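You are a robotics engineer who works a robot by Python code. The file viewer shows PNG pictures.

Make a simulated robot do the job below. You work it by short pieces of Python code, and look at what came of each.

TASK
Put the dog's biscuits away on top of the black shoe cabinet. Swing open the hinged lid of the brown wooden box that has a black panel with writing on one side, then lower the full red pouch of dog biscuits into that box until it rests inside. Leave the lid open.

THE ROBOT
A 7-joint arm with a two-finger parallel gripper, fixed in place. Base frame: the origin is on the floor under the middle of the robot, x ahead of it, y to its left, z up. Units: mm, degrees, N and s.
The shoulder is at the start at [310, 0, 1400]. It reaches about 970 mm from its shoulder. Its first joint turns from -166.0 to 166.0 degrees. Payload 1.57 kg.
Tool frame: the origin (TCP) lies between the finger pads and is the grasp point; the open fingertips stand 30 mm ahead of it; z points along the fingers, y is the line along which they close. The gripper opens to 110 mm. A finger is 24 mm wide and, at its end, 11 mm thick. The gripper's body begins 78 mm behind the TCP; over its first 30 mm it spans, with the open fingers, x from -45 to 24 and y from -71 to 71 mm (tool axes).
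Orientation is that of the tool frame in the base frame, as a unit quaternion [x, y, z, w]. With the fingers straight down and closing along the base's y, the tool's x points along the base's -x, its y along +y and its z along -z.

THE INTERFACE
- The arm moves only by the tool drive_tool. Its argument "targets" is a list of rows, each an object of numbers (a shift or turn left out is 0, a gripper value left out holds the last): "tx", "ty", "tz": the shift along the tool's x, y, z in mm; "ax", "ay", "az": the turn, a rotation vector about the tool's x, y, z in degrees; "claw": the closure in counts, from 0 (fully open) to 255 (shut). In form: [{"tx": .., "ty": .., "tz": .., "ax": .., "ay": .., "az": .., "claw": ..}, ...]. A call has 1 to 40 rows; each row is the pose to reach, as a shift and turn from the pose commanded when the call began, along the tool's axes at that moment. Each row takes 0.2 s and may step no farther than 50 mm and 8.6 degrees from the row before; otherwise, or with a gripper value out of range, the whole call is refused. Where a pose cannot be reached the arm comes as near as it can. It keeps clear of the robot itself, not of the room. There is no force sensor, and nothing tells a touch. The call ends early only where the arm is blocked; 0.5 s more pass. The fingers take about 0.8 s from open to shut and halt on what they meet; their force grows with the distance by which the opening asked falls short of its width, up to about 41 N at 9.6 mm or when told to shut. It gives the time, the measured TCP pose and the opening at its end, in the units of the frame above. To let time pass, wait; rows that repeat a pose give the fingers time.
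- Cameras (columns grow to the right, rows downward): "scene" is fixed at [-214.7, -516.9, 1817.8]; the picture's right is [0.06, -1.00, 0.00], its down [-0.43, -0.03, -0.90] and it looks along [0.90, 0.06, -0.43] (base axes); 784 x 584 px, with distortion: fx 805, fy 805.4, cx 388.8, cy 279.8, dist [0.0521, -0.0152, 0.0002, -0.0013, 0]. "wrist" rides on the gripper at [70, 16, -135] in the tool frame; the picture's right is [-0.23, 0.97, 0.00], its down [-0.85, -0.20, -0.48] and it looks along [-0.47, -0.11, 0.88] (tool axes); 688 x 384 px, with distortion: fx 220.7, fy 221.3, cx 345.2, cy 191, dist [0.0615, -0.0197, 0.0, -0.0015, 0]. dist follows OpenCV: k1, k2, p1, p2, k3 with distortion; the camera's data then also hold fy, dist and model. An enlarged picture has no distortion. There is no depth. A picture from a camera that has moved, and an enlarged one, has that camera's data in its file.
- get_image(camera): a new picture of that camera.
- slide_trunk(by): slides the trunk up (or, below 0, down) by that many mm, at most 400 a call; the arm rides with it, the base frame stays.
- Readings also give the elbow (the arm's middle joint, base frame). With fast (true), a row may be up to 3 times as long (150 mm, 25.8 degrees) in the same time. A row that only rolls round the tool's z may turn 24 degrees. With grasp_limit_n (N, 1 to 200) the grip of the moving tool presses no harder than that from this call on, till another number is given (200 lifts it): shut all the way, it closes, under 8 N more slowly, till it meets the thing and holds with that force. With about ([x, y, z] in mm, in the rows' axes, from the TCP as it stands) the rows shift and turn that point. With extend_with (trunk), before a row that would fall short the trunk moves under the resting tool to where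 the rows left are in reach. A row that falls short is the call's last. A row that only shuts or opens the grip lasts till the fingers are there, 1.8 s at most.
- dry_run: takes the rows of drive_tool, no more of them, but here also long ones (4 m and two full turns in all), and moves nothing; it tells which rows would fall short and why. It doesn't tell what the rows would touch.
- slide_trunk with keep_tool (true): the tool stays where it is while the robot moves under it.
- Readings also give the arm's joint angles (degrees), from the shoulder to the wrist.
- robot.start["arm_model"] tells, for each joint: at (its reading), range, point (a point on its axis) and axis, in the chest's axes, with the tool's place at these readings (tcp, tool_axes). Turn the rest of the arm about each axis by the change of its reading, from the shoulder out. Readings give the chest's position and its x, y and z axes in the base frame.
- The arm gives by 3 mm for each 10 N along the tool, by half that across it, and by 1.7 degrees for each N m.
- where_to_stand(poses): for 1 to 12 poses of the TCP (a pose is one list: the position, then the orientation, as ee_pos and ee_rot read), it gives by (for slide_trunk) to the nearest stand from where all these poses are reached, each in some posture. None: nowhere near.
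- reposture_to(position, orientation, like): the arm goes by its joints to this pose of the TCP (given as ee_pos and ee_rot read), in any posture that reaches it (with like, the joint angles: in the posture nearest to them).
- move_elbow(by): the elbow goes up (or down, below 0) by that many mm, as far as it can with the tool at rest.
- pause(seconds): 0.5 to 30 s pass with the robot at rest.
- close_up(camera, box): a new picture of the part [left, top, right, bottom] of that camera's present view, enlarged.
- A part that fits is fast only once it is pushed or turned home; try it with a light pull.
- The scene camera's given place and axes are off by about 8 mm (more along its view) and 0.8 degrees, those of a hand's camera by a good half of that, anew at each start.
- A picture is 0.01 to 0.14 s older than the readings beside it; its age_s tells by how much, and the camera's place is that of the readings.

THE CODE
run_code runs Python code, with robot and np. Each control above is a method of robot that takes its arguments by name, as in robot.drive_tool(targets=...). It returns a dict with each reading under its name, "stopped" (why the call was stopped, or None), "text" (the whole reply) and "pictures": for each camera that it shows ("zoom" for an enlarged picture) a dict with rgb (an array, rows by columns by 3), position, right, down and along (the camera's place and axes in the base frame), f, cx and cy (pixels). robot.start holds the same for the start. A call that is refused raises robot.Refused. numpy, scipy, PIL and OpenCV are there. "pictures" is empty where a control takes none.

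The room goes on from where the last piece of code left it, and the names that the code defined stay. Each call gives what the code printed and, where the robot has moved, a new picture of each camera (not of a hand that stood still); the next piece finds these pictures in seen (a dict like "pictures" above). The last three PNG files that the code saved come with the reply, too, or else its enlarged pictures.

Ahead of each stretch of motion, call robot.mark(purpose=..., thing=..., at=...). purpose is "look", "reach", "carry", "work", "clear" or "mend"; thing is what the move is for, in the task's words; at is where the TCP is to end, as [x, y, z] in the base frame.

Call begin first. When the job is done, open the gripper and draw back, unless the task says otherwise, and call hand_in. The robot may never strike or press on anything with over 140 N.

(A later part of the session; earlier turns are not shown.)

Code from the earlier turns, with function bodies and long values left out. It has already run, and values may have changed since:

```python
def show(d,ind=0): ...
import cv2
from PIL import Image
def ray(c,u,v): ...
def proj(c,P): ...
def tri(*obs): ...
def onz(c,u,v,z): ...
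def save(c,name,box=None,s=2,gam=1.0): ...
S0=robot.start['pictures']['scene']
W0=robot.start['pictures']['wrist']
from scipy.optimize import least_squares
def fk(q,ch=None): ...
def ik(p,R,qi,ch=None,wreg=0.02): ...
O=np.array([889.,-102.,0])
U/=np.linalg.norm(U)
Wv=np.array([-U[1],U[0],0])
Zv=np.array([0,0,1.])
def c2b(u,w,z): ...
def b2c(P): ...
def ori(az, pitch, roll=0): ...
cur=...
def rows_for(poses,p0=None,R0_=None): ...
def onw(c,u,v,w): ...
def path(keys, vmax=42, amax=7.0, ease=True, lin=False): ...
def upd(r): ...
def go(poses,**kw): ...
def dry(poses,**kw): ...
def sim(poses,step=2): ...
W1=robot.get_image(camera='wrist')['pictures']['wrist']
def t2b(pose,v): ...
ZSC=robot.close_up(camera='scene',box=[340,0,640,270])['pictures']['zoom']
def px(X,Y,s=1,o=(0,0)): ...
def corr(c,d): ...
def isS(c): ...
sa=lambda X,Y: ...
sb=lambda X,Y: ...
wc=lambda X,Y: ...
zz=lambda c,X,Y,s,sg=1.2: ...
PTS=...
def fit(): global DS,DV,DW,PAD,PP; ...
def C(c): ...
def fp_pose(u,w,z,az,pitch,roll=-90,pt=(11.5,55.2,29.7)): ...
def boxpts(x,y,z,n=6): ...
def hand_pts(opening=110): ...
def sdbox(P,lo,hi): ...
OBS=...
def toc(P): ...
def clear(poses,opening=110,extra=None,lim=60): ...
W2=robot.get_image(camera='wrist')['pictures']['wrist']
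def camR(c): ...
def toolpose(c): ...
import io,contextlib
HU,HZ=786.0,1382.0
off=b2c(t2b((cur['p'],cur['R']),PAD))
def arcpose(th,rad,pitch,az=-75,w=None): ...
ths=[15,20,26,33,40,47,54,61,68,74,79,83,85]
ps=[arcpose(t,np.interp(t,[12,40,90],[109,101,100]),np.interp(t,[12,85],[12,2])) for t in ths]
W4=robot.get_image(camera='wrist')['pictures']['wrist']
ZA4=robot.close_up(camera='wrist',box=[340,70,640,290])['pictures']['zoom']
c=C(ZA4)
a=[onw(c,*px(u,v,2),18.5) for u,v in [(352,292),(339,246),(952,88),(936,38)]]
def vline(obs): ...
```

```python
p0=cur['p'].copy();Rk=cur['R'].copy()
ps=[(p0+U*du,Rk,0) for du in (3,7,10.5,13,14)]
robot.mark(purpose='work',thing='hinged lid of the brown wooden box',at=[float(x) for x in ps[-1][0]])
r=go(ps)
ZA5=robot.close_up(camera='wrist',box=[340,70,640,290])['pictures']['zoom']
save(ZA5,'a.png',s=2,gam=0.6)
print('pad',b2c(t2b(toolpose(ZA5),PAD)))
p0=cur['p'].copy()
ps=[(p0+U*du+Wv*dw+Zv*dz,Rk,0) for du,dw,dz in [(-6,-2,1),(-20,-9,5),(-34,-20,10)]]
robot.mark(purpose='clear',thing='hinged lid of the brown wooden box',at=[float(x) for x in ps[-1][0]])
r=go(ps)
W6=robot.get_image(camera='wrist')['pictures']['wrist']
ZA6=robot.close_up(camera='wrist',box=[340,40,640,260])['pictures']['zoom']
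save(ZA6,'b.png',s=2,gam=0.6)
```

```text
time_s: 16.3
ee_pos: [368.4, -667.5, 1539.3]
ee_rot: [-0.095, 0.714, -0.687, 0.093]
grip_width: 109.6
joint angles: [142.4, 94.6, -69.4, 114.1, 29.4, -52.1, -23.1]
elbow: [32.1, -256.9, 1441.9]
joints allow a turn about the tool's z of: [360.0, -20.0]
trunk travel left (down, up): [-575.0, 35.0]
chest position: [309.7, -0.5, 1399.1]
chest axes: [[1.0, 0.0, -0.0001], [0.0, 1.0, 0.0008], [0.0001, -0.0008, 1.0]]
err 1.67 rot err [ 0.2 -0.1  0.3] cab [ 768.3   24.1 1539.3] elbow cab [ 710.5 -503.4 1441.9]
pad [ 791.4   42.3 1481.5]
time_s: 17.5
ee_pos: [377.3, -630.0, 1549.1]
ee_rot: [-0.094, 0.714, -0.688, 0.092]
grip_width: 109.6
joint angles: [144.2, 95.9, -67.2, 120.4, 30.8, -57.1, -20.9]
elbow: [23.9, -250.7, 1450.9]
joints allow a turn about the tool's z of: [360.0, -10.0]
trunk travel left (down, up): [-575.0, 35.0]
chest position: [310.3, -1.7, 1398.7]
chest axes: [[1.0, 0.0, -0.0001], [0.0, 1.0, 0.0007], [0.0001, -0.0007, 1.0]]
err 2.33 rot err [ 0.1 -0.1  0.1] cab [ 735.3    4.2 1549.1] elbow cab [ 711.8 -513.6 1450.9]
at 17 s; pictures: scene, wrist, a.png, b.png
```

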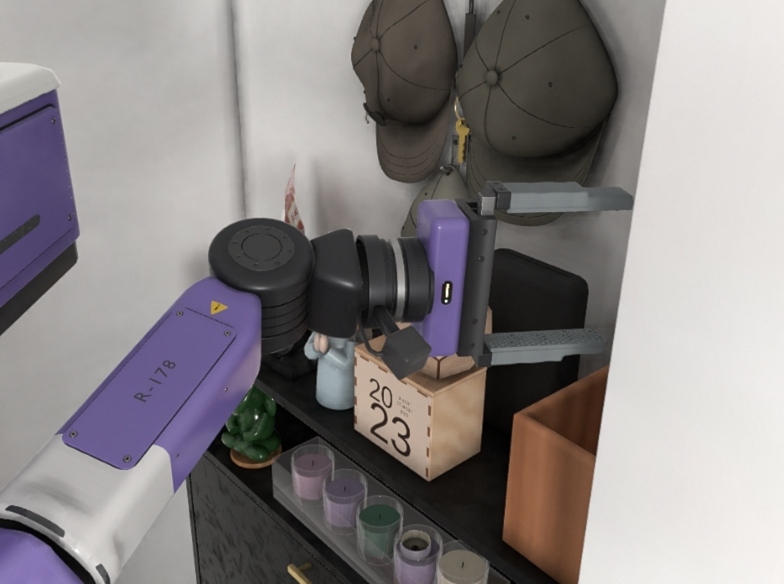

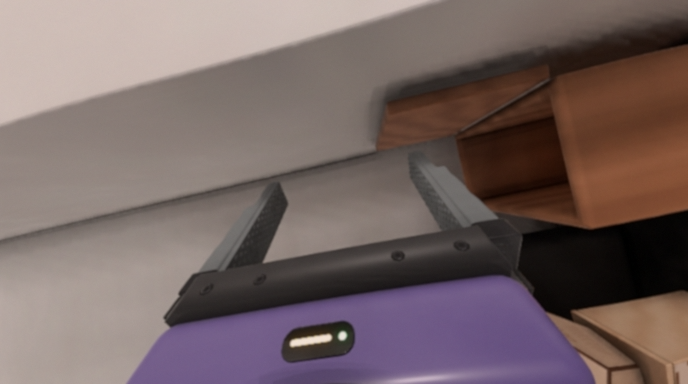

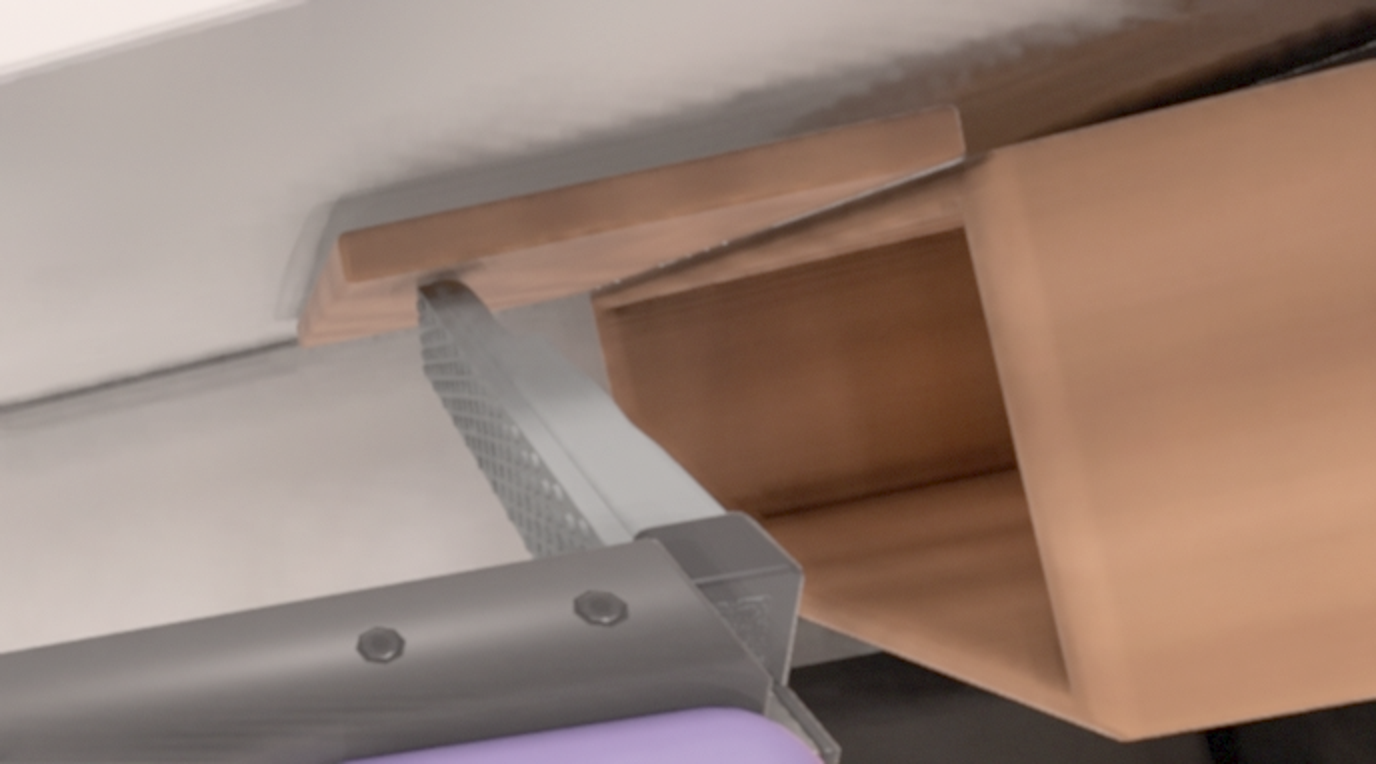

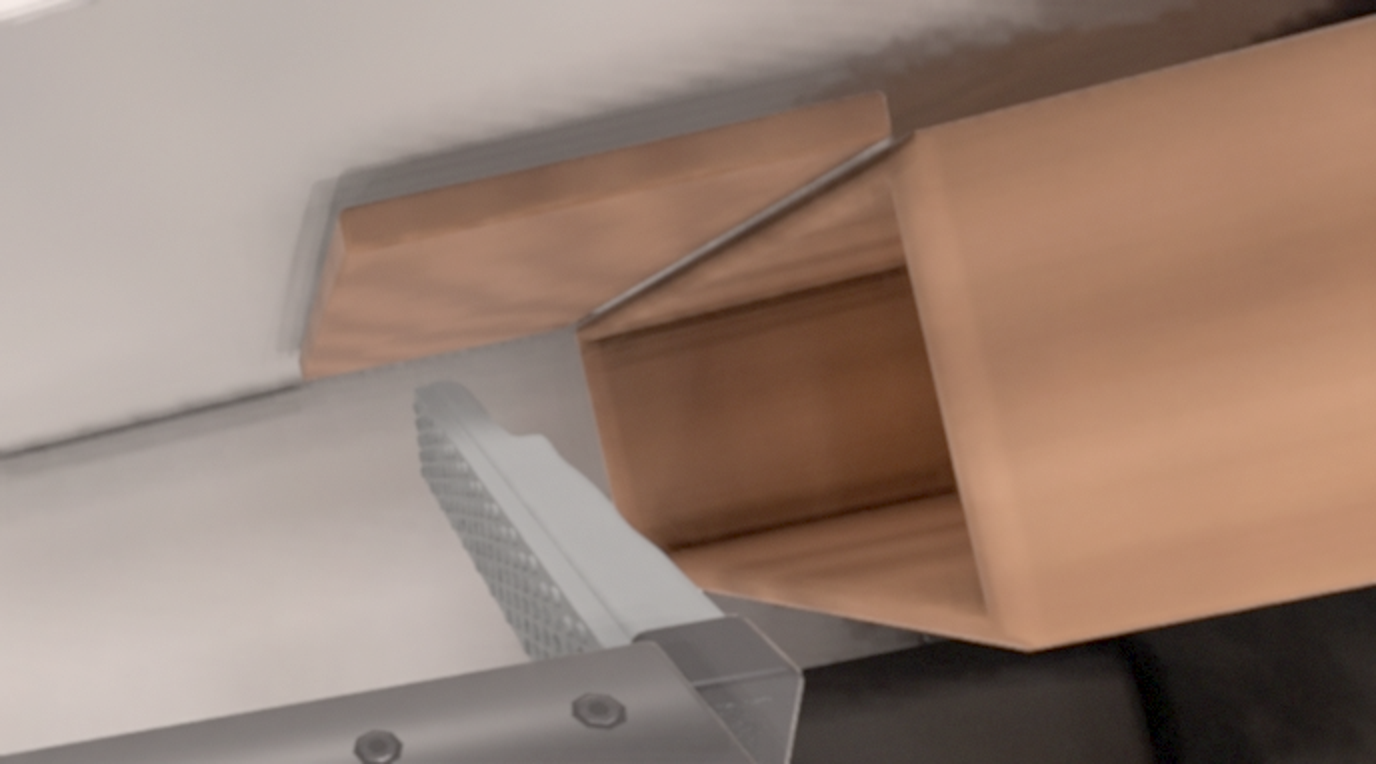

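```python
for c,pp in ((C(ZA5),[(350,283),(339,234),(964,160),(957,105)]),(C(ZA6),[(349,252),(340,211),(891,139),(884,91)])):
    a=[onw(c,*px(u,v,2),18.5) for u,v in pp];print(a,'angle',np.degrees(np.arctan2(a[0][2]-a[2][2],a[2][0]-a[0][0])))
c=C(ZA6)
print('outer rim',[b2c(onz(c,*px(u,v,2),1380)) for u,v in [(1031,652),(915,130),(576,326),(700,591)]])
print('inner rim',[b2c(onz(c,*px(u,v,2),1380)) for u,v in [(989,617),(888,172),(583,340),(800,600)]])
print('far lid tip',onw(c,*px(303,377,2),198))
print('pouch',PP['pT1'],PP['pT2'],np.degrees(np.arctan2(*(PP['pT1']-PP['pT2'])[1::-1])))
print('pouch bottom',[b2c(onz(C(W0),*px(u,v,3),1231)) for u,v in [(490,618),(560,668),(598,745)]],[onz(C(W0),*px(u,v,3),1231) for u,v in [(490,618),(560,668),(598,745)]])
# mirror rim: fit a circle to outline points seen from both start cameras
so=[(1.7,p_) for p_ in [(440,398),(410,405),(392,440),(391,490),(405,545),(440,592),(478,412),(505,450),(520,500)]]
wo=[(3,p_) for p_ in [(0,415),(120,396),(250,408),(380,452),(445,520),(420,580),(330,622),(220,640),(100,630),(0,605)]]
def mres(x,ret=False):
    cen=x[:3];n=np.array([np.sin(x[3])*np.cos(x[4]),-np.cos(x[3])*np.cos(x[4]),np.sin(x[4])]);a_=np.cross(n,[0,0,1.]);a_/=np.linalg.norm(a_);b_=np.cross(a_,n)
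    t=np.linspace(0,2*np.pi,200);ring=np.concatenate([cen+x[5]*(np.outer(np.cos(t),a_)+np.outer(np.sin(t),b_))+s_*n for s_ in (-8,8)])
    if ret: return ring
    B=O+ring[:,:1]*U+ring[:,1:2]*Wv+ring[:,2:]*Zv;r_=[]
    for c_,ob in ((C(S0),so),(C(W0),wo)):
        h=cv2.convexHull(proj(c_,B).astype(np.float32))
        r_+=[cv2.pointPolygonTest(h,px(*p_,s_),True) for s_,p_ in ob]
    return np.array(r_)
s=least_squares(mres,[215,65,1325,0,0.2,85],diff_step=1e-3,x_scale=[10,10,10,.1,.1,10]);print(s.x,s.fun)
MIR=mres(s.x,True);print('mirror top',MIR[MIR[:,2].argmax()],MIR.min(0),MIR.max(0))
```

```text
[array([ 792. ,   18.5, 1499.5]), array([ 802.1,   18.5, 1499.4]), array([ 787.9,   18.5, 1383.2]), array([ 798.4,   18.5, 1381.9])] angle 92.01583330545837
[array([ 792.2,   18.5, 1500.5]), array([ 801.8,   18.5, 1500.4]), array([ 787.3,   18.5, 1384.5]), array([ 797.8,   18.5, 1383.4])] angle 92.40007169484113
outer rim [array([ 674.2,   23. , 1380. ]), array([ 787.7,   17.9, 1380. ]), array([ 794.7,  195.5, 1380. ]), array([ 679.1,  148.1, 1380. ])]
inner rim [array([ 681. ,   30.8, 1380. ]), array([ 782.7,   26.7, 1380. ]), array([ 787.5,  192.2, 1380. ]), array([ 680. ,   93.1, 1380. ])]
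far lid tip [ 801.3  198.  1500.2]
pouch [1043.8 -291.7 1425.8] [ 906.8 -300.  1426. ] 3.4917190008099612
pouch bottom [array([ 122.6,  150. , 1231. ]), array([  71.4,  170.8, 1231. ]), array([  28.6,  234.1, 1231. ])] [array([ 910.2, -294.6, 1231. ]), array([ 960.9, -272.6, 1231. ]), array([1036.2, -286.3, 1231. ])]
[ 208.8   60.1 1316.7    0.     0.    84.7] [ 0.1 -0.7  0.7  0.3 -1.2 -0.4 -1.4 -0.9  0.8 -0.4 -0.2  0.6  1.6 -0.2 -0.3 -0.  -0.4  1.4  0.8]
mirror top [ 209.5   54.7 1401.6] [ 124.    49.5 1231.8] [ 293.5   70.7 1401.6]
at 17 s; pictures: none, as the robot has not moved
```

```python
OBS['mirror']=lambda P:np.min(np.linalg.norm(P[:,None,:]-MIR[None,::4,:],axis=2),axis=1)
OBS['lid']=lambda P:sdbox(P,(788,18,1380),(810,198,1501))
OBS['caps']=lambda P:np.minimum(sdbox(P,(200,175,1560),(590,272,1800)),sdbox(P,(215,200,1465),(560,272,1560)))
PC=(PP['pT1']+PP['pT2'])/2;PH=3.5;PITCH=48
dirP=np.array([np.cos(np.radians(PH)),np.sin(np.radians(PH)),0])
RG_=ori(PH,PITCH)
tip=PC+dirP*9-Zv*30
pG=tip-30*RG_[:,2];pPre=pG-78*RG_[:,2]
print(pG,b2c(pG),pPre,b2c(pPre))
keys=[(c2b(610,-8,1568),ori(-63,22,-58),20),(c2b(410,20,1562),ori(-36,41,-15),55),(c2b(215,88,1520),ori(-4,48,0),85),(pPre,RG_,90)]
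ps=path(keys,vmax=42,amax=7.5);dry(ps);clear(ps);sim(ps,3);clear([(pG,RG_)],75)
```

```text
[ 964.3 -296.5 1418.2] [  86.2  189.9 1418.2] [ 912.2 -299.7 1476.2] [ 125.   155.  1476.2]
21 every row is in reach
{('fing', 'side'): (52.1, 0), ('fing', 'lid'): (41.8, 0), ('fing', 'caps'): (12.8, 19), ('fing', 'cap3'): (56.4, 17), ('body', 'caps'): (-3.7, 20), ('fing', 'back'): (46.6, 20)}
0 [ 724.8    1.1 1550.9] [144.   96.7 -66.  121.5  34.1 -59.  -19.5] 0.0 elb [ 712.1 -512.9 1459.2]
3 [ 661.1   -7.  1564.6] [141.8 100.8 -57.3 122.   55.8 -66.3 -11.8] 0.0 elb [ 706.4 -500.1 1491.5]
6 [ 582.4   -7.2 1567.8] [136.1 104.3 -51.  120.5  72.8 -73.9   2. ] 0.0 elb [ 699.  -465.1 1516.9]
9 [ 484.5    4.5 1565.3] [126.5 108.6 -49.  116.6  86.2 -78.6  19.3] 0.0 elb [ 681.  -407.2 1544.6]
12 [ 368.3   30.3 1557.8] [112.6 110.7 -51.4 109.2  96.8 -78.6  27.5] 0.0 elb [ 646.9 -326.9 1556.8]
15 [ 256.8   66.1 1533.1] [ 96.8 109.9 -57.5 100.7 100.5 -76.6  22.8] 0.0 elb [ 593.6 -243.8 1548.4]
18 [ 160.   125.6 1496.2] [ 80.7 107.3 -65.4  88.2  98.2 -73.3  13.8] 0.0 elb [ 519.3 -173.6 1528.1]
20 [ 125.   155.  1476.2] [ 74.3 105.6 -68.3  81.5  96.7 -71.6   9.2] 0.0 elb [ 484.9 -150.9 1515.7]
{('fing', 'back'): (24.6, 0), ('fing', 'caps'): (48.5, 0), ('body', 'back'): (39.9, 0), ('body', 'caps'): (15.6, 0), ('cam', 'mirror'): (39.7, 0)}
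at 17 s; pictures: scene, wrist
```

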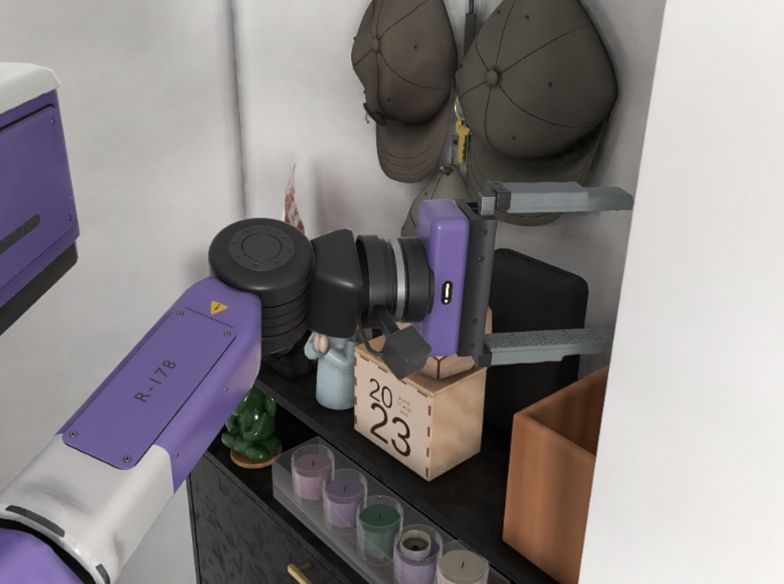

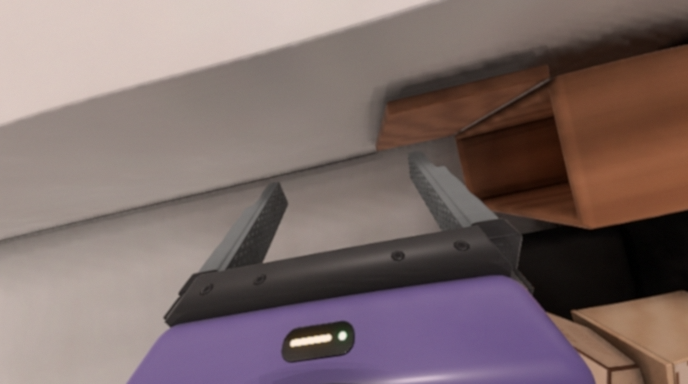

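```python
cz=C(ZSC)
for w_ in (160,178,195): print('btn1',onw(cz,*px(216,143,1.5),w_))
print('cap2 left sil',[onw(cz,*px(482,270,1.5),w_) for w_ in (190,200,210)])
print('cap1 left sil',[onw(cz,*px(136,180,1.5),w_) for w_ in (170,190,200,210)])
print('cap1 pin',[onw(cz,*px(180,380,1.5),w_) for w_ in (170,190,200,210)])
print('cap1 brim left',[onw(cz,*px(220,500,1.5),w_) for w_ in (190,220,250)])
print('cap1 right',[onw(cz,*px(481,180,1.5),w_) for w_ in (260,270)],'cap2 right',[onw(cz,*px(1003,290,1.5),w_) for w_ in (260,270)])
im=S0['rgb'].copy()
H=hand_pts(72);allp=np.concatenate(list(H.values()))
for i,col in ((-1,(255,0,0)),(-4,(0,255,0))):
    for q_ in proj(C(S0),ps[i][0]+allp@ps[i][1].T): cv2.circle(im,(int(q_[0]),int(q_[1])),1,col,-1)
Image.fromarray(im).crop((100,0,500,330)).resize((1200,990)).save('a.png')
```

```text
btn1 [ 317.3  160.  1655.7]
btn1 [ 296.9  178.  1651.5]
btn1 [ 277.6  195.  1647.5]
cap2 left sil [array([ 424. ,  190. , 1623.4]), array([ 414.7,  200. , 1620.7]), array([ 405.4,  210. , 1618. ])]
cap1 left sil [array([ 259.7,  170. , 1633.8]), array([ 235.6,  190. , 1628.5]), array([ 223.6,  200. , 1625.9]), array([ 211.5,  210. , 1623.3])]
cap1 pin [array([ 286.2,  170. , 1561.5]), array([ 262.9,  190. , 1554. ]), array([ 251.2,  200. , 1550.3]), array([ 239.6,  210. , 1546.6])]
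cap1 brim left [array([ 287.8,  190. , 1510.3]), array([ 253.9,  220. , 1497.2]), array([ 220.1,  250. , 1484.1])]
cap1 right [array([ 356. ,  260. , 1637.9]), array([ 346.7,  270. , 1635.6])] cap2 right [array([ 587. ,  260. , 1634.5]), array([ 580.8,  270. , 1632.3])]
at 17 s; pictures: a.png
```

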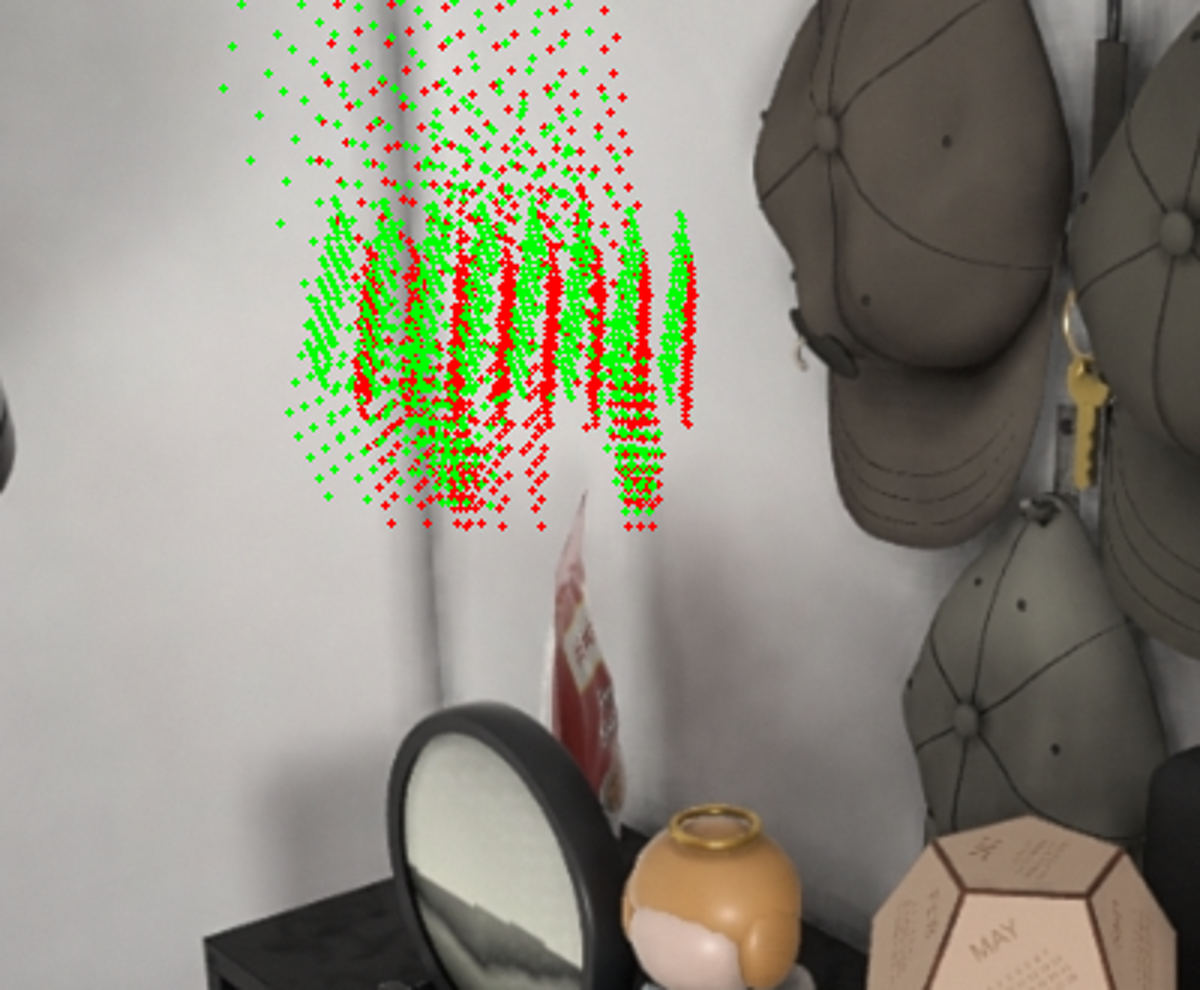

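```python
def ell(P,c,a):
    q_=(P-np.array(c))/np.array(a);k0=np.linalg.norm(q_,axis=1);k1=np.linalg.norm(q_/np.array(a),axis=1);return k0*(k0-1)/k1
OBS['caps']=lambda P:np.minimum.reduce([ell(P,(285,272,1650),(100,105,130)),ell(P,(484,272,1640),(105,100,130)),sdbox(P,(235,205,1465),(560,272,1560))])
keys=[(c2b(610,-8,1568),ori(-63,22,-58),20),(c2b(410,12,1562),ori(-36,41,-15),55),(c2b(210,78,1522),ori(-3,48,0),85),(pPre,RG_,90)]
ps=path(keys,vmax=42,amax=7.5);dry(ps);clear(ps,90)
robot.mark(purpose='reach',thing='red pouch of dog biscuits',at=[float(x) for x in pPre])
r=go(ps)
W7=robot.get_image(camera='wrist')['pictures']['wrist']
ZP=robot.close_up(camera='wrist',box=[200,30,480,260])['pictures']['zoom']
ZQ=robot.close_up(camera='scene',box=[220,140,380,300])['pictures']['zoom']
save(W7,'a.png',s=2,gam=0.7);save(ZP,'b.png',s=2,gam=0.7);save(ZQ,'c.png',s=1.5,gam=0.8)
```

```text
21 every row is in reach
{('fing', 'side'): (52.9, 0), ('fing', 'lid'): (41.3, 0), ('fing', 'caps'): (49.9, 20), ('body', 'caps'): (30.5, 19), ('fing', 'back'): (54.0, 20)}
time_s: 22.6
ee_pos: [909.9, -298.3, 1473.9]
ee_rot: [-0.028, 0.932, 0.01, 0.36]
grip_width: 71.0
joint angles: [72.5, 100.5, -61.5, 82.6, 89.9, -77.8, 10.0]
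elbow: [455.5, -346.1, 1487.2]
joints allow a turn about the tool's z of: [160.0, -180.0]
trunk travel left (down, up): [-575.0, 35.0]
chest position: [312.1, 1.0, 1398.1]
chest axes: [[1.0, 0.0001, -0.0006], [-0.0001, 1.0, 0.0007], [0.0006, -0.0007, 1.0]]
err 3.51 rot err [-0.1 -0.2 -0.1] cab [ 125.5  152.3 1473.9] elbow cab [ 477.8 -138.7 1487.2]
at 23 s; pictures: scene, wrist, a.png, b.png, c.png
```

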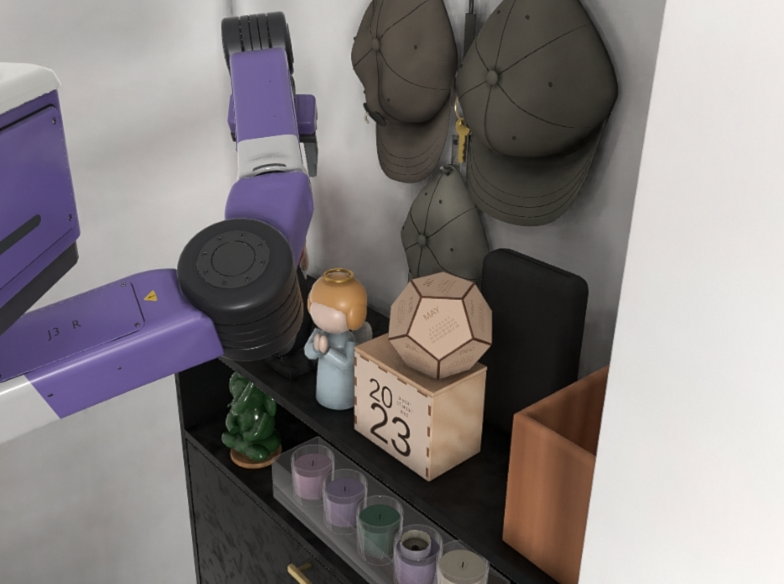

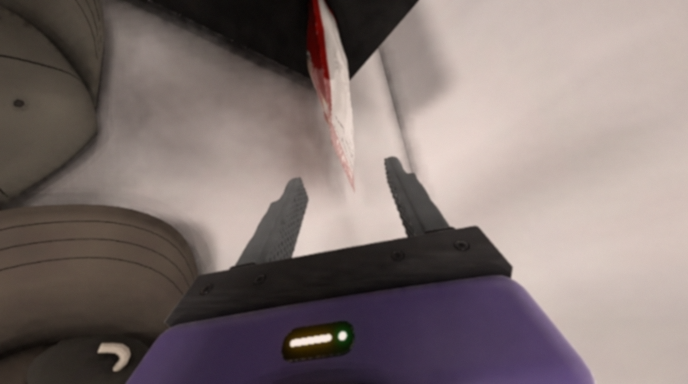

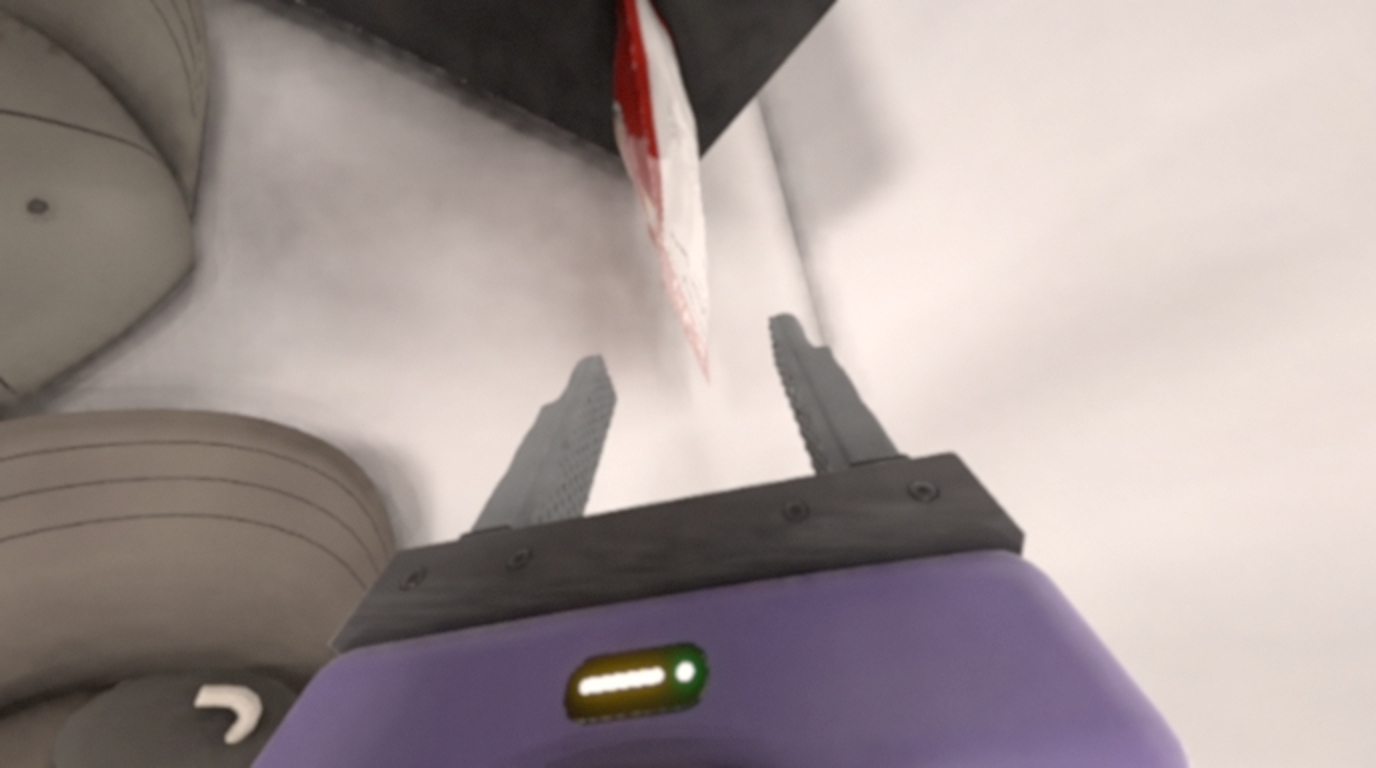

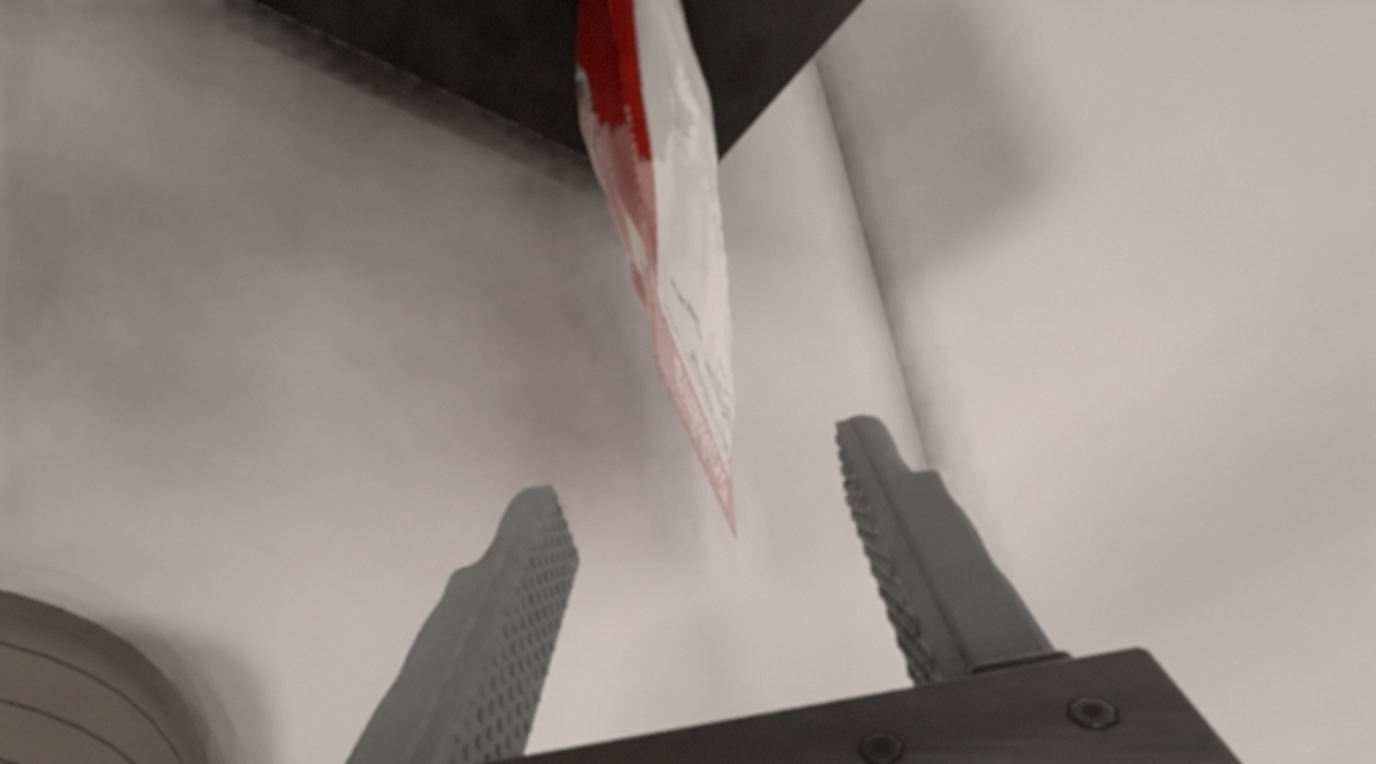

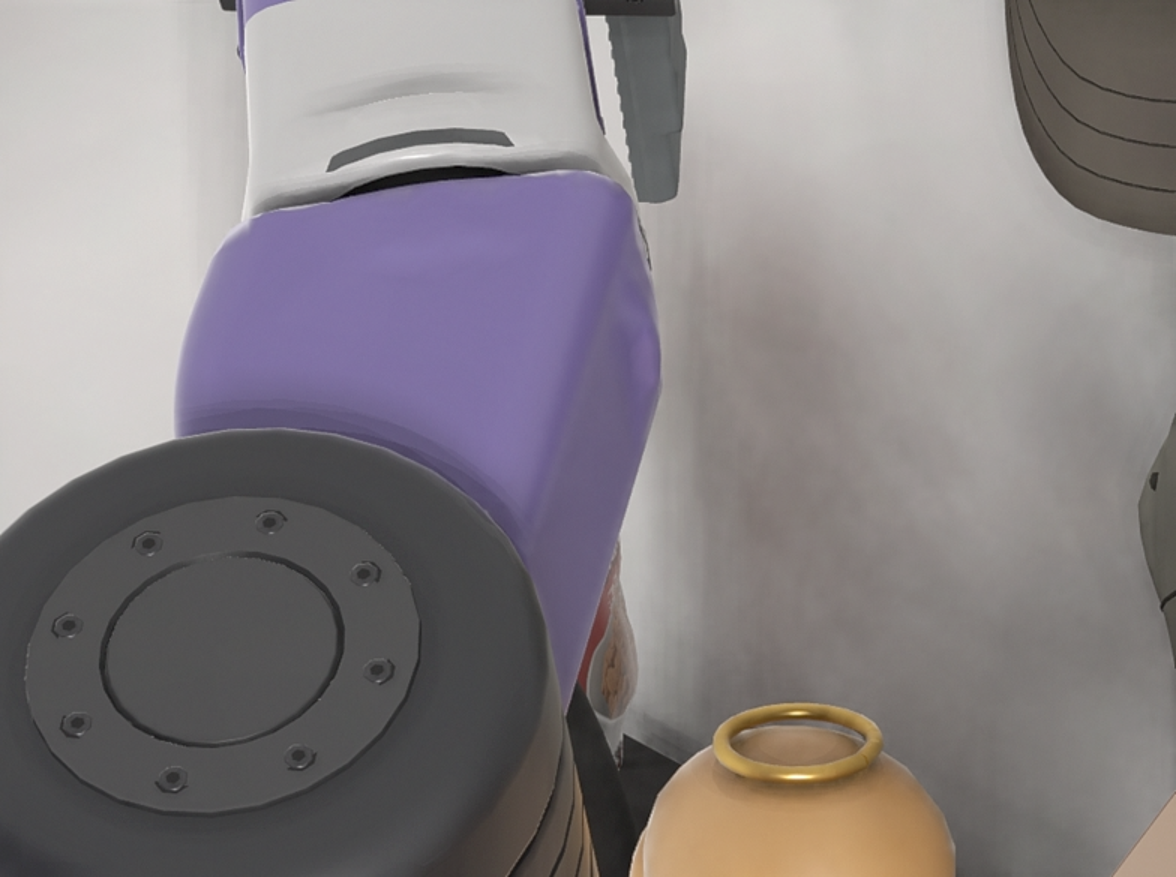

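```python
print('pred',proj(C(ZP),[PP['pT1'],PP['pT2']])*2)
PTS['pT1'].append(zz(ZP,737,538,2,2));PTS['pT2'].append(zz(ZP,655,352,2,6))
with contextlib.redirect_stdout(io.StringIO()): fit()
print(DW,DS,PP['pT1'],PP['pT2'],np.degrees(np.arctan2(*(PP['pT1']-PP['pT2'])[1::-1])),b2c(PP['lidFLt']))
PC=(PP['pT1']+PP['pT2'])/2;dirP=PP['pT1']-PP['pT2'];dirP[2]=0;dirP/=np.linalg.norm(dirP);nP=np.cross(Zv,dirP)
def onmid(c,u,v):
    o,d=ray(c,u,v);t=((PC-o)@dirP)/(d@dirP);P=o+t*d-PC;return np.array([P@nP,P[2]])
print('right sil',[onmid(C(ZP),*px(u,v,2)) for u,v in [(733,470),(734,420),(732,330),(724,220),(712,100),(683,0)]])
print('left sil',[onmid(C(ZP),*px(u,v,2)) for u,v in [(700,460),(655,355),(632,280),(600,185),(578,100),(578,0)]])
tp=toolpose(W7);print('tool',tp[0],'cmd',cur['p'],'diff',tp[0]-cur['p'])
```

```text
pred [[734.7 533.1]
 [656.7 356. ]]
[  1.2  -6.6 -11.3  -0.3  -0.3   0.1] [-3.2  3.9 17.4  0.5  0.7 -0.8] [1043.6 -291.6 1426.3] [ 906.5 -300.2 1426.2] 3.6188376234154593 [ 668.    24.4 1391.9]
right sil [array([8.2, 1.9]), array([ 11.5, -15.5]), array([ 16.4, -49.3]), array([ 21.1, -95.5]), array([  25.6, -152.8]), array([  22.3, -210.1])]
left sil [array([-1.7, -4. ]), array([-11.3, -46.6]), array([-15.5, -79.6]), array([ -22.6, -126.1]), array([ -26.9, -171.9]), array([ -21.5, -228. ])]
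tool [ 910.9 -297.7 1475.1] cmd [ 912.2 -299.7 1476.2] diff [-1.3  2.  -1.1]
at 23 s; pictures: none, as the robot has not moved
```

```python
RG_=ori(3.6,PITCH)
tip=PC+dirP*9.5-Zv*30
pG=tip-30*RG_[:,2]+np.array([0.5,-1.0,0.5])
ps=path([(pG,RG_,135)],vmax=20);clear(ps,71)
robot.mark(purpose='reach',thing='red pouch of dog biscuits',at=[float(x) for x in pG])
r=go(ps)
W8=robot.get_image(camera='wrist')['pictures']['wrist']
tp=toolpose(W8);print('tool',tp[0],'diff',tp[0]-cur['p'],'lateral',(tp[0]-PC)@nP)
print(proj(C(W8),[PP['pT1'],PP['pT2']])*2)
save(W8,'a.png',s=2,gam=0.7)
```

```text
{('fing', 'back'): (24.8, 5), ('fing', 'caps'): (59.1, 1), ('body', 'caps'): (33.3, 0), ('body', 'back'): (38.5, 5), ('cam', 'mirror'): (40.7, 5)}
time_s: 24.8
ee_pos: [962.7, -297.1, 1418.4]
ee_rot: [-0.029, 0.933, 0.01, 0.359]
grip_width: 52.0
joint angles: [66.6, 96.3, -66.0, 77.2, 84.9, -72.9, 8.1]
elbow: [493.7, -329.8, 1457.0]
joints allow a turn about the tool's z of: [160.0, -180.0]
trunk travel left (down, up): [-575.0, 35.0]
chest position: [310.5, -1.3, 1401.0]
chest axes: [[1.0, 0.0, -0.0006], [0.0, 1.0, 0.0007], [0.0006, -0.0007, 1.0]]
err 2.47 rot err [-0.1 -0.1 -0.1] cab [  87.7  189.2 1418.4] elbow cab [ 439.4 -122.8 1457. ]
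tool [ 965.8 -297.3 1419.1] diff [0.8 0.3 0. ] lateral -0.8056063199667663
[[717.9 448.8]
 [651.3 353. ]]
at 25 s; pictures: scene, wrist, a.png
```

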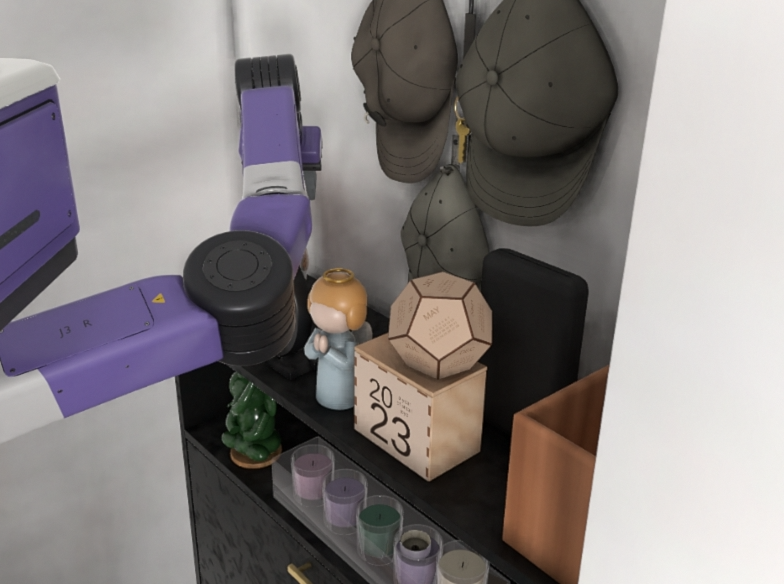

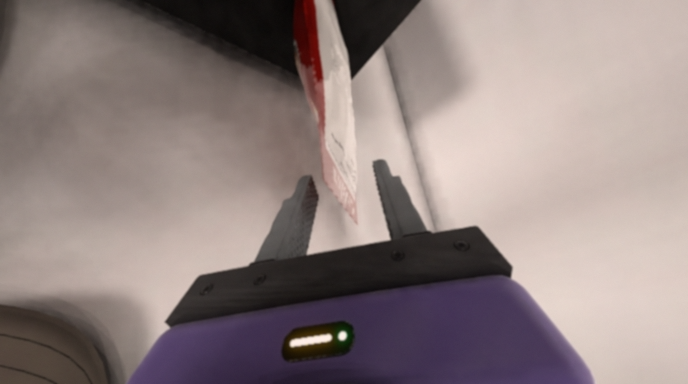

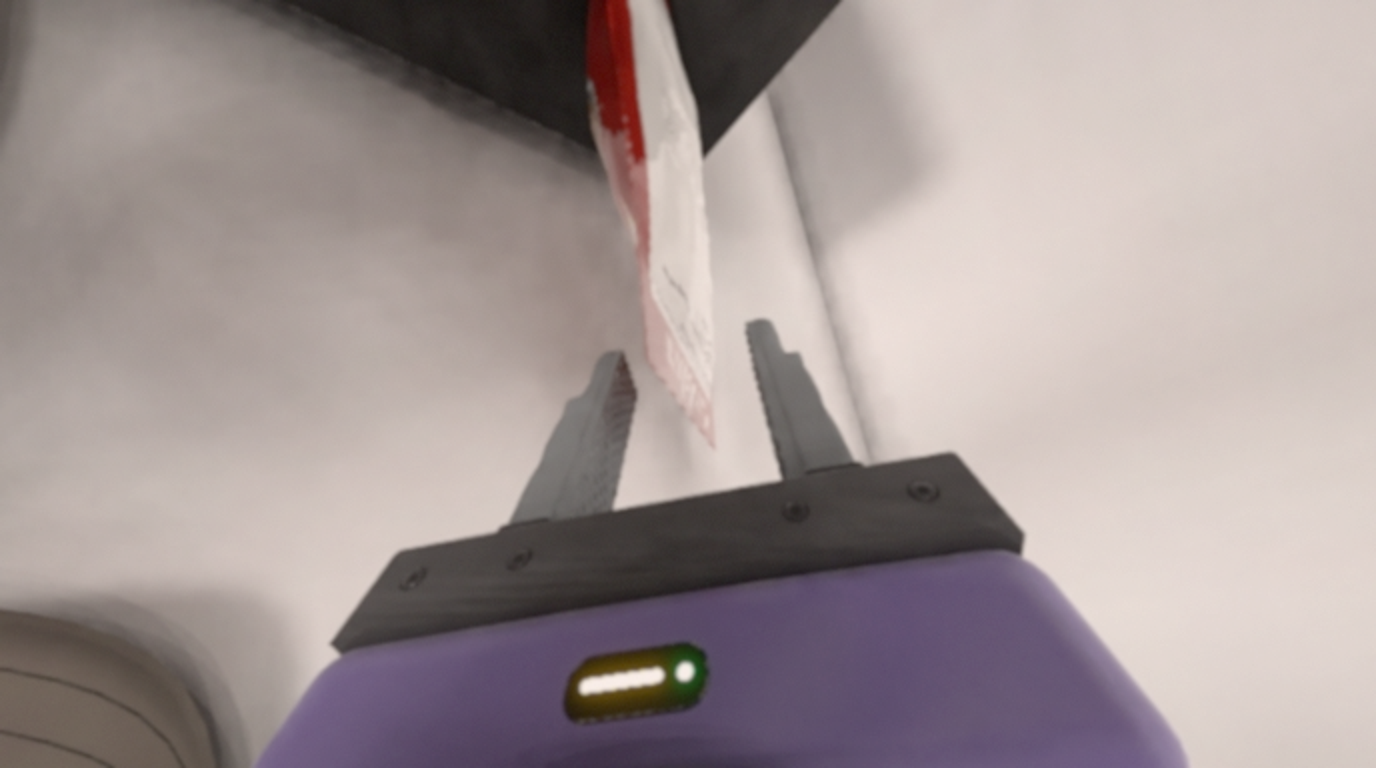

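```python
ZG0=robot.close_up(camera='wrist',box=[250,0,450,240])['pictures']['zoom']
r=go([(cur['p'],cur['R'],255)],grasp_limit_n=24)
ZG1=robot.close_up(camera='wrist',box=[250,0,450,240])['pictures']['zoom']
save(ZG0,'a.png',s=2,gam=0.8);save(ZG1,'b.png',s=2,gam=0.8)
```

```text
time_s: 26.9
ee_pos: [964.8, -296.5, 1419.8]
ee_rot: [-0.028, 0.933, 0.015, 0.358]
grip_width: 5.5
joint angles: [66.4, 96.2, -65.7, 76.6, 85.4, -73.3, 7.8]
elbow: [494.7, -333.2, 1458.9]
joints allow a turn about the tool's z of: [160.0, -180.0]
trunk travel left (down, up): [-575.0, 35.0]
chest position: [310.4, -1.3, 1401.1]
chest axes: [[1.0, 0.0, -0.0006], [0.0, 1.0, 0.0006], [0.0006, -0.0006, 1.0]]
err 1.33 rot err [0.5 0.  0. ] cab [  85.8  190.3 1419.8] elbow cab [ 441.1 -119.7 1458.9]
at 27 s; pictures: scene, wrist, a.png, b.png
```

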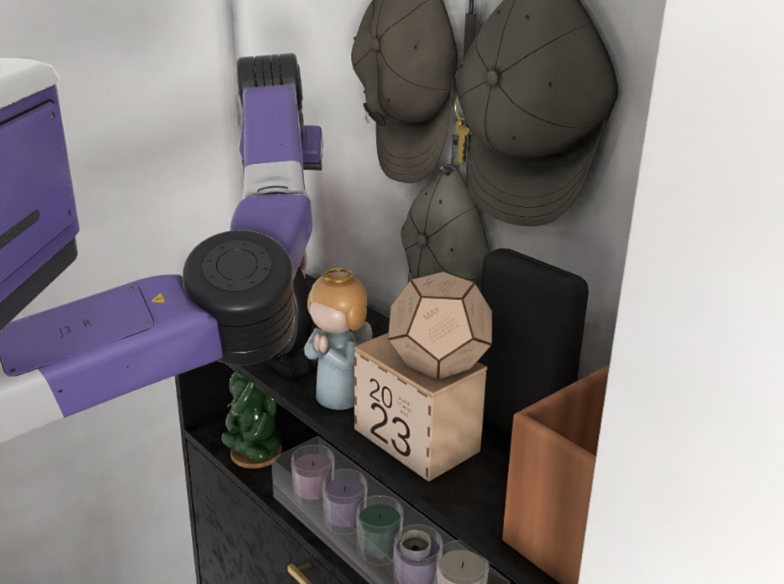

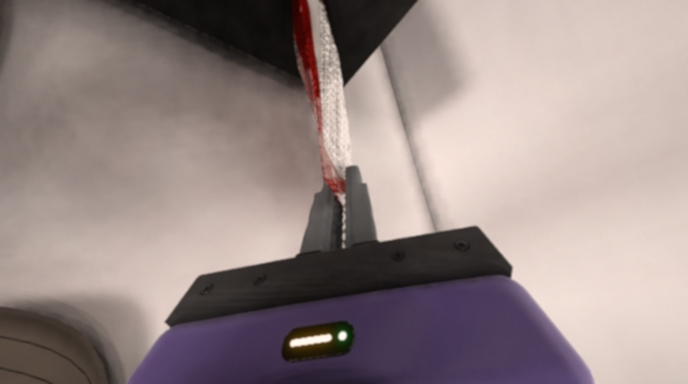

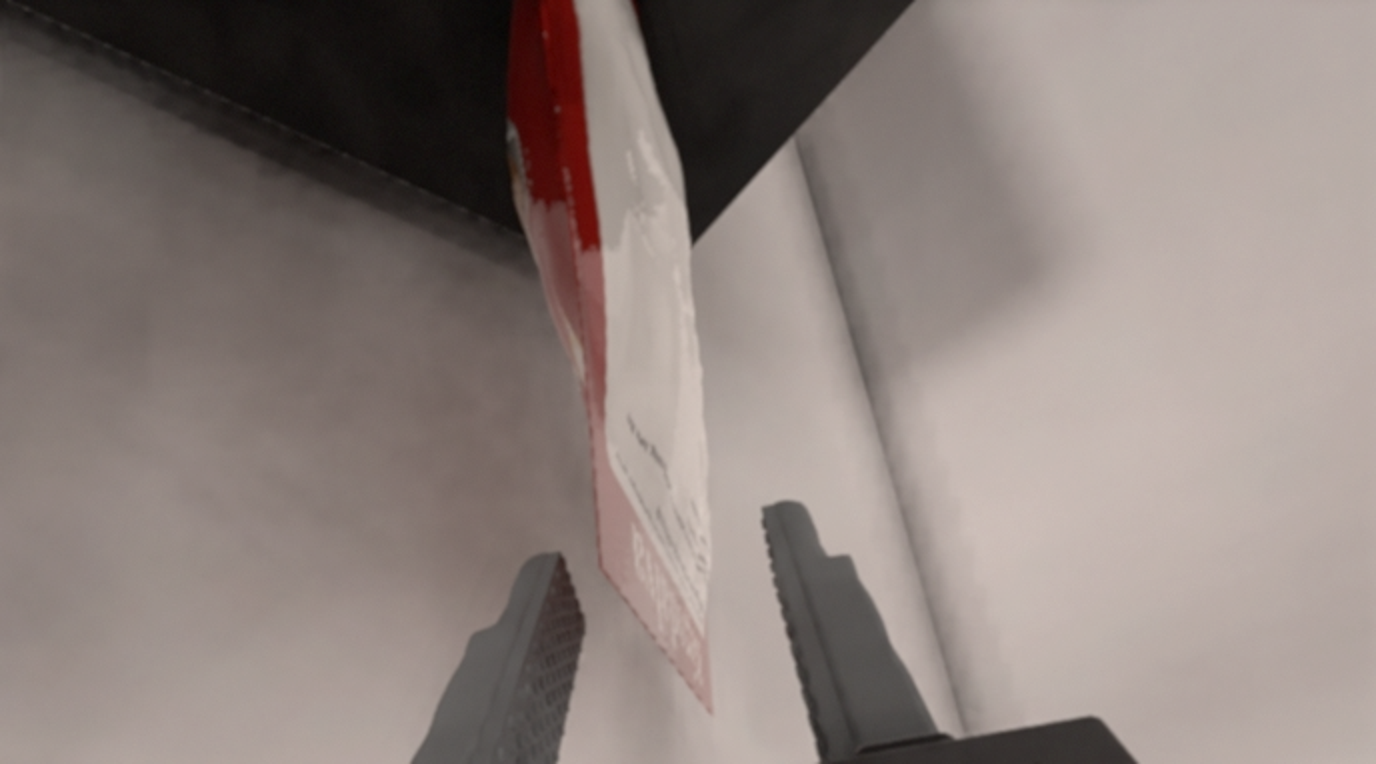

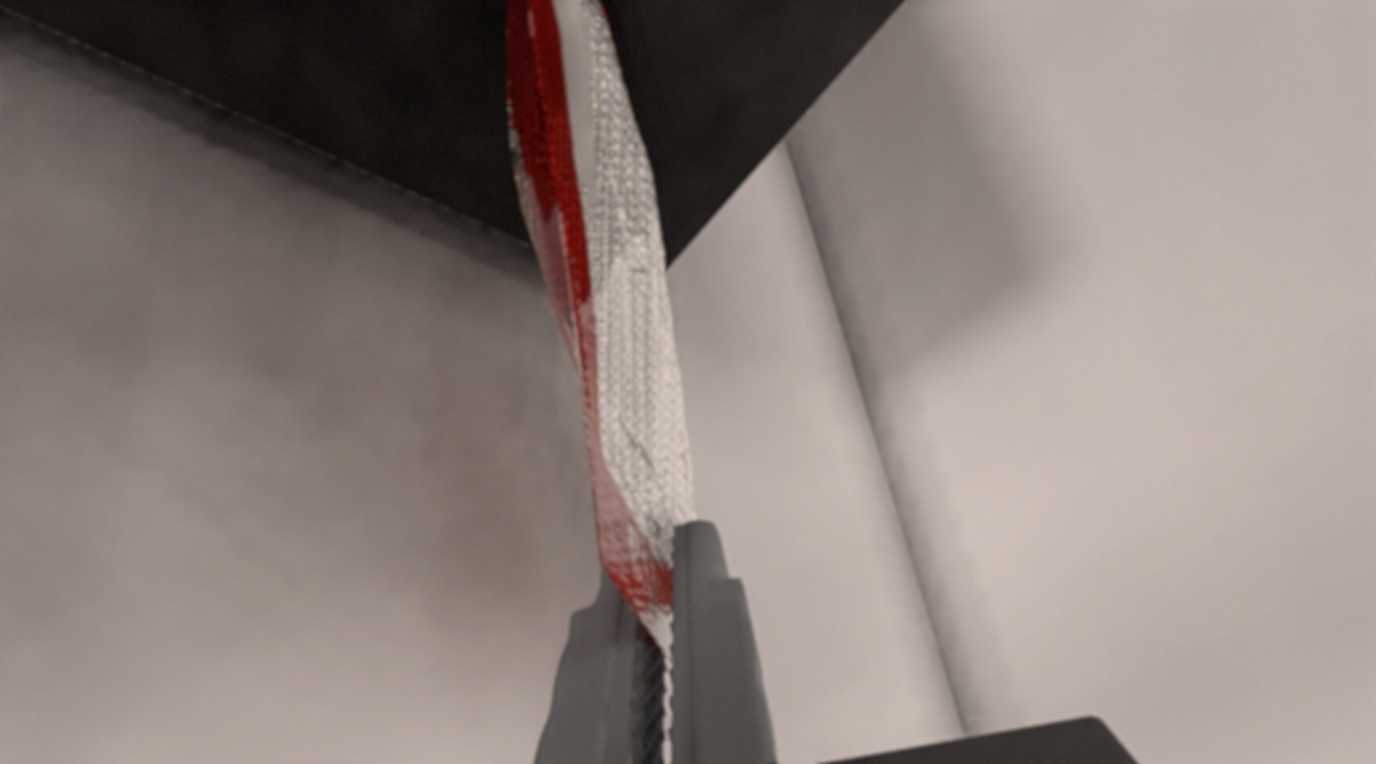

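```python
tpG=toolpose(ZG1)
lp=[]
for dz,ht,hw in [(0,2,69),(-40,12,68),(-90,22,66),(-150,27,64),(-196,25,64)]:
    for s_ in np.linspace(-1,1,9):
        for t_ in (-1,1): lp.append(PC+dirP*hw*s_+nP*t_*ht*np.sqrt(max(0.08,1-s_**4))+Zv*dz)
LOAD=(np.array(lp)-tpG[0])@tpG[1]
pL=cur['p']+Zv*60-Wv*5-U*2
ps=path([(pL,RG_,255)],vmax=20);clear(ps,10,LOAD)
robot.mark(purpose='carry',thing='red pouch of dog biscuits',at=[float(x) for x in pL])
r=go(ps)
ZG2=robot.close_up(camera='wrist',box=[250,0,450,240])['pictures']['zoom']
save(ZG2,'b.png',s=2,gam=0.8)
```

```text
{('fing', 'back'): (48.2, 0), ('body', 'back'): (39.2, 0), ('body', 'caps'): (40.7, 0), ('cam', 'mirror'): (48.3, 0), ('load', 'back'): (23.1, 0), ('load', 'cab'): (10.2, 0)}
time_s: 28.4
ee_pos: [963.3, -293.4, 1481.9]
ee_rot: [-0.029, 0.933, 0.012, 0.357]
grip_width: 4.2
joint angles: [63.8, 102.1, -63.0, 70.1, 88.7, -77.5, 5.8]
elbow: [503.0, -317.0, 1494.7]
joints allow a turn about the tool's z of: [160.0, -170.0]
trunk travel left (down, up): [-575.0, 35.0]
chest position: [311.3, -0.9, 1399.2]
chest axes: [[1.0, 0.0, -0.0007], [0.0, 1.0, 0.0007], [0.0007, -0.0007, 1.0]]
err 2.98 rot err [ 0.1  0.1 -0. ] cab [  84.7  187.  1481.9] elbow cab [ 423.8 -125.1 1494.7]
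at 28 s; pictures: scene, wrist, b.png
```

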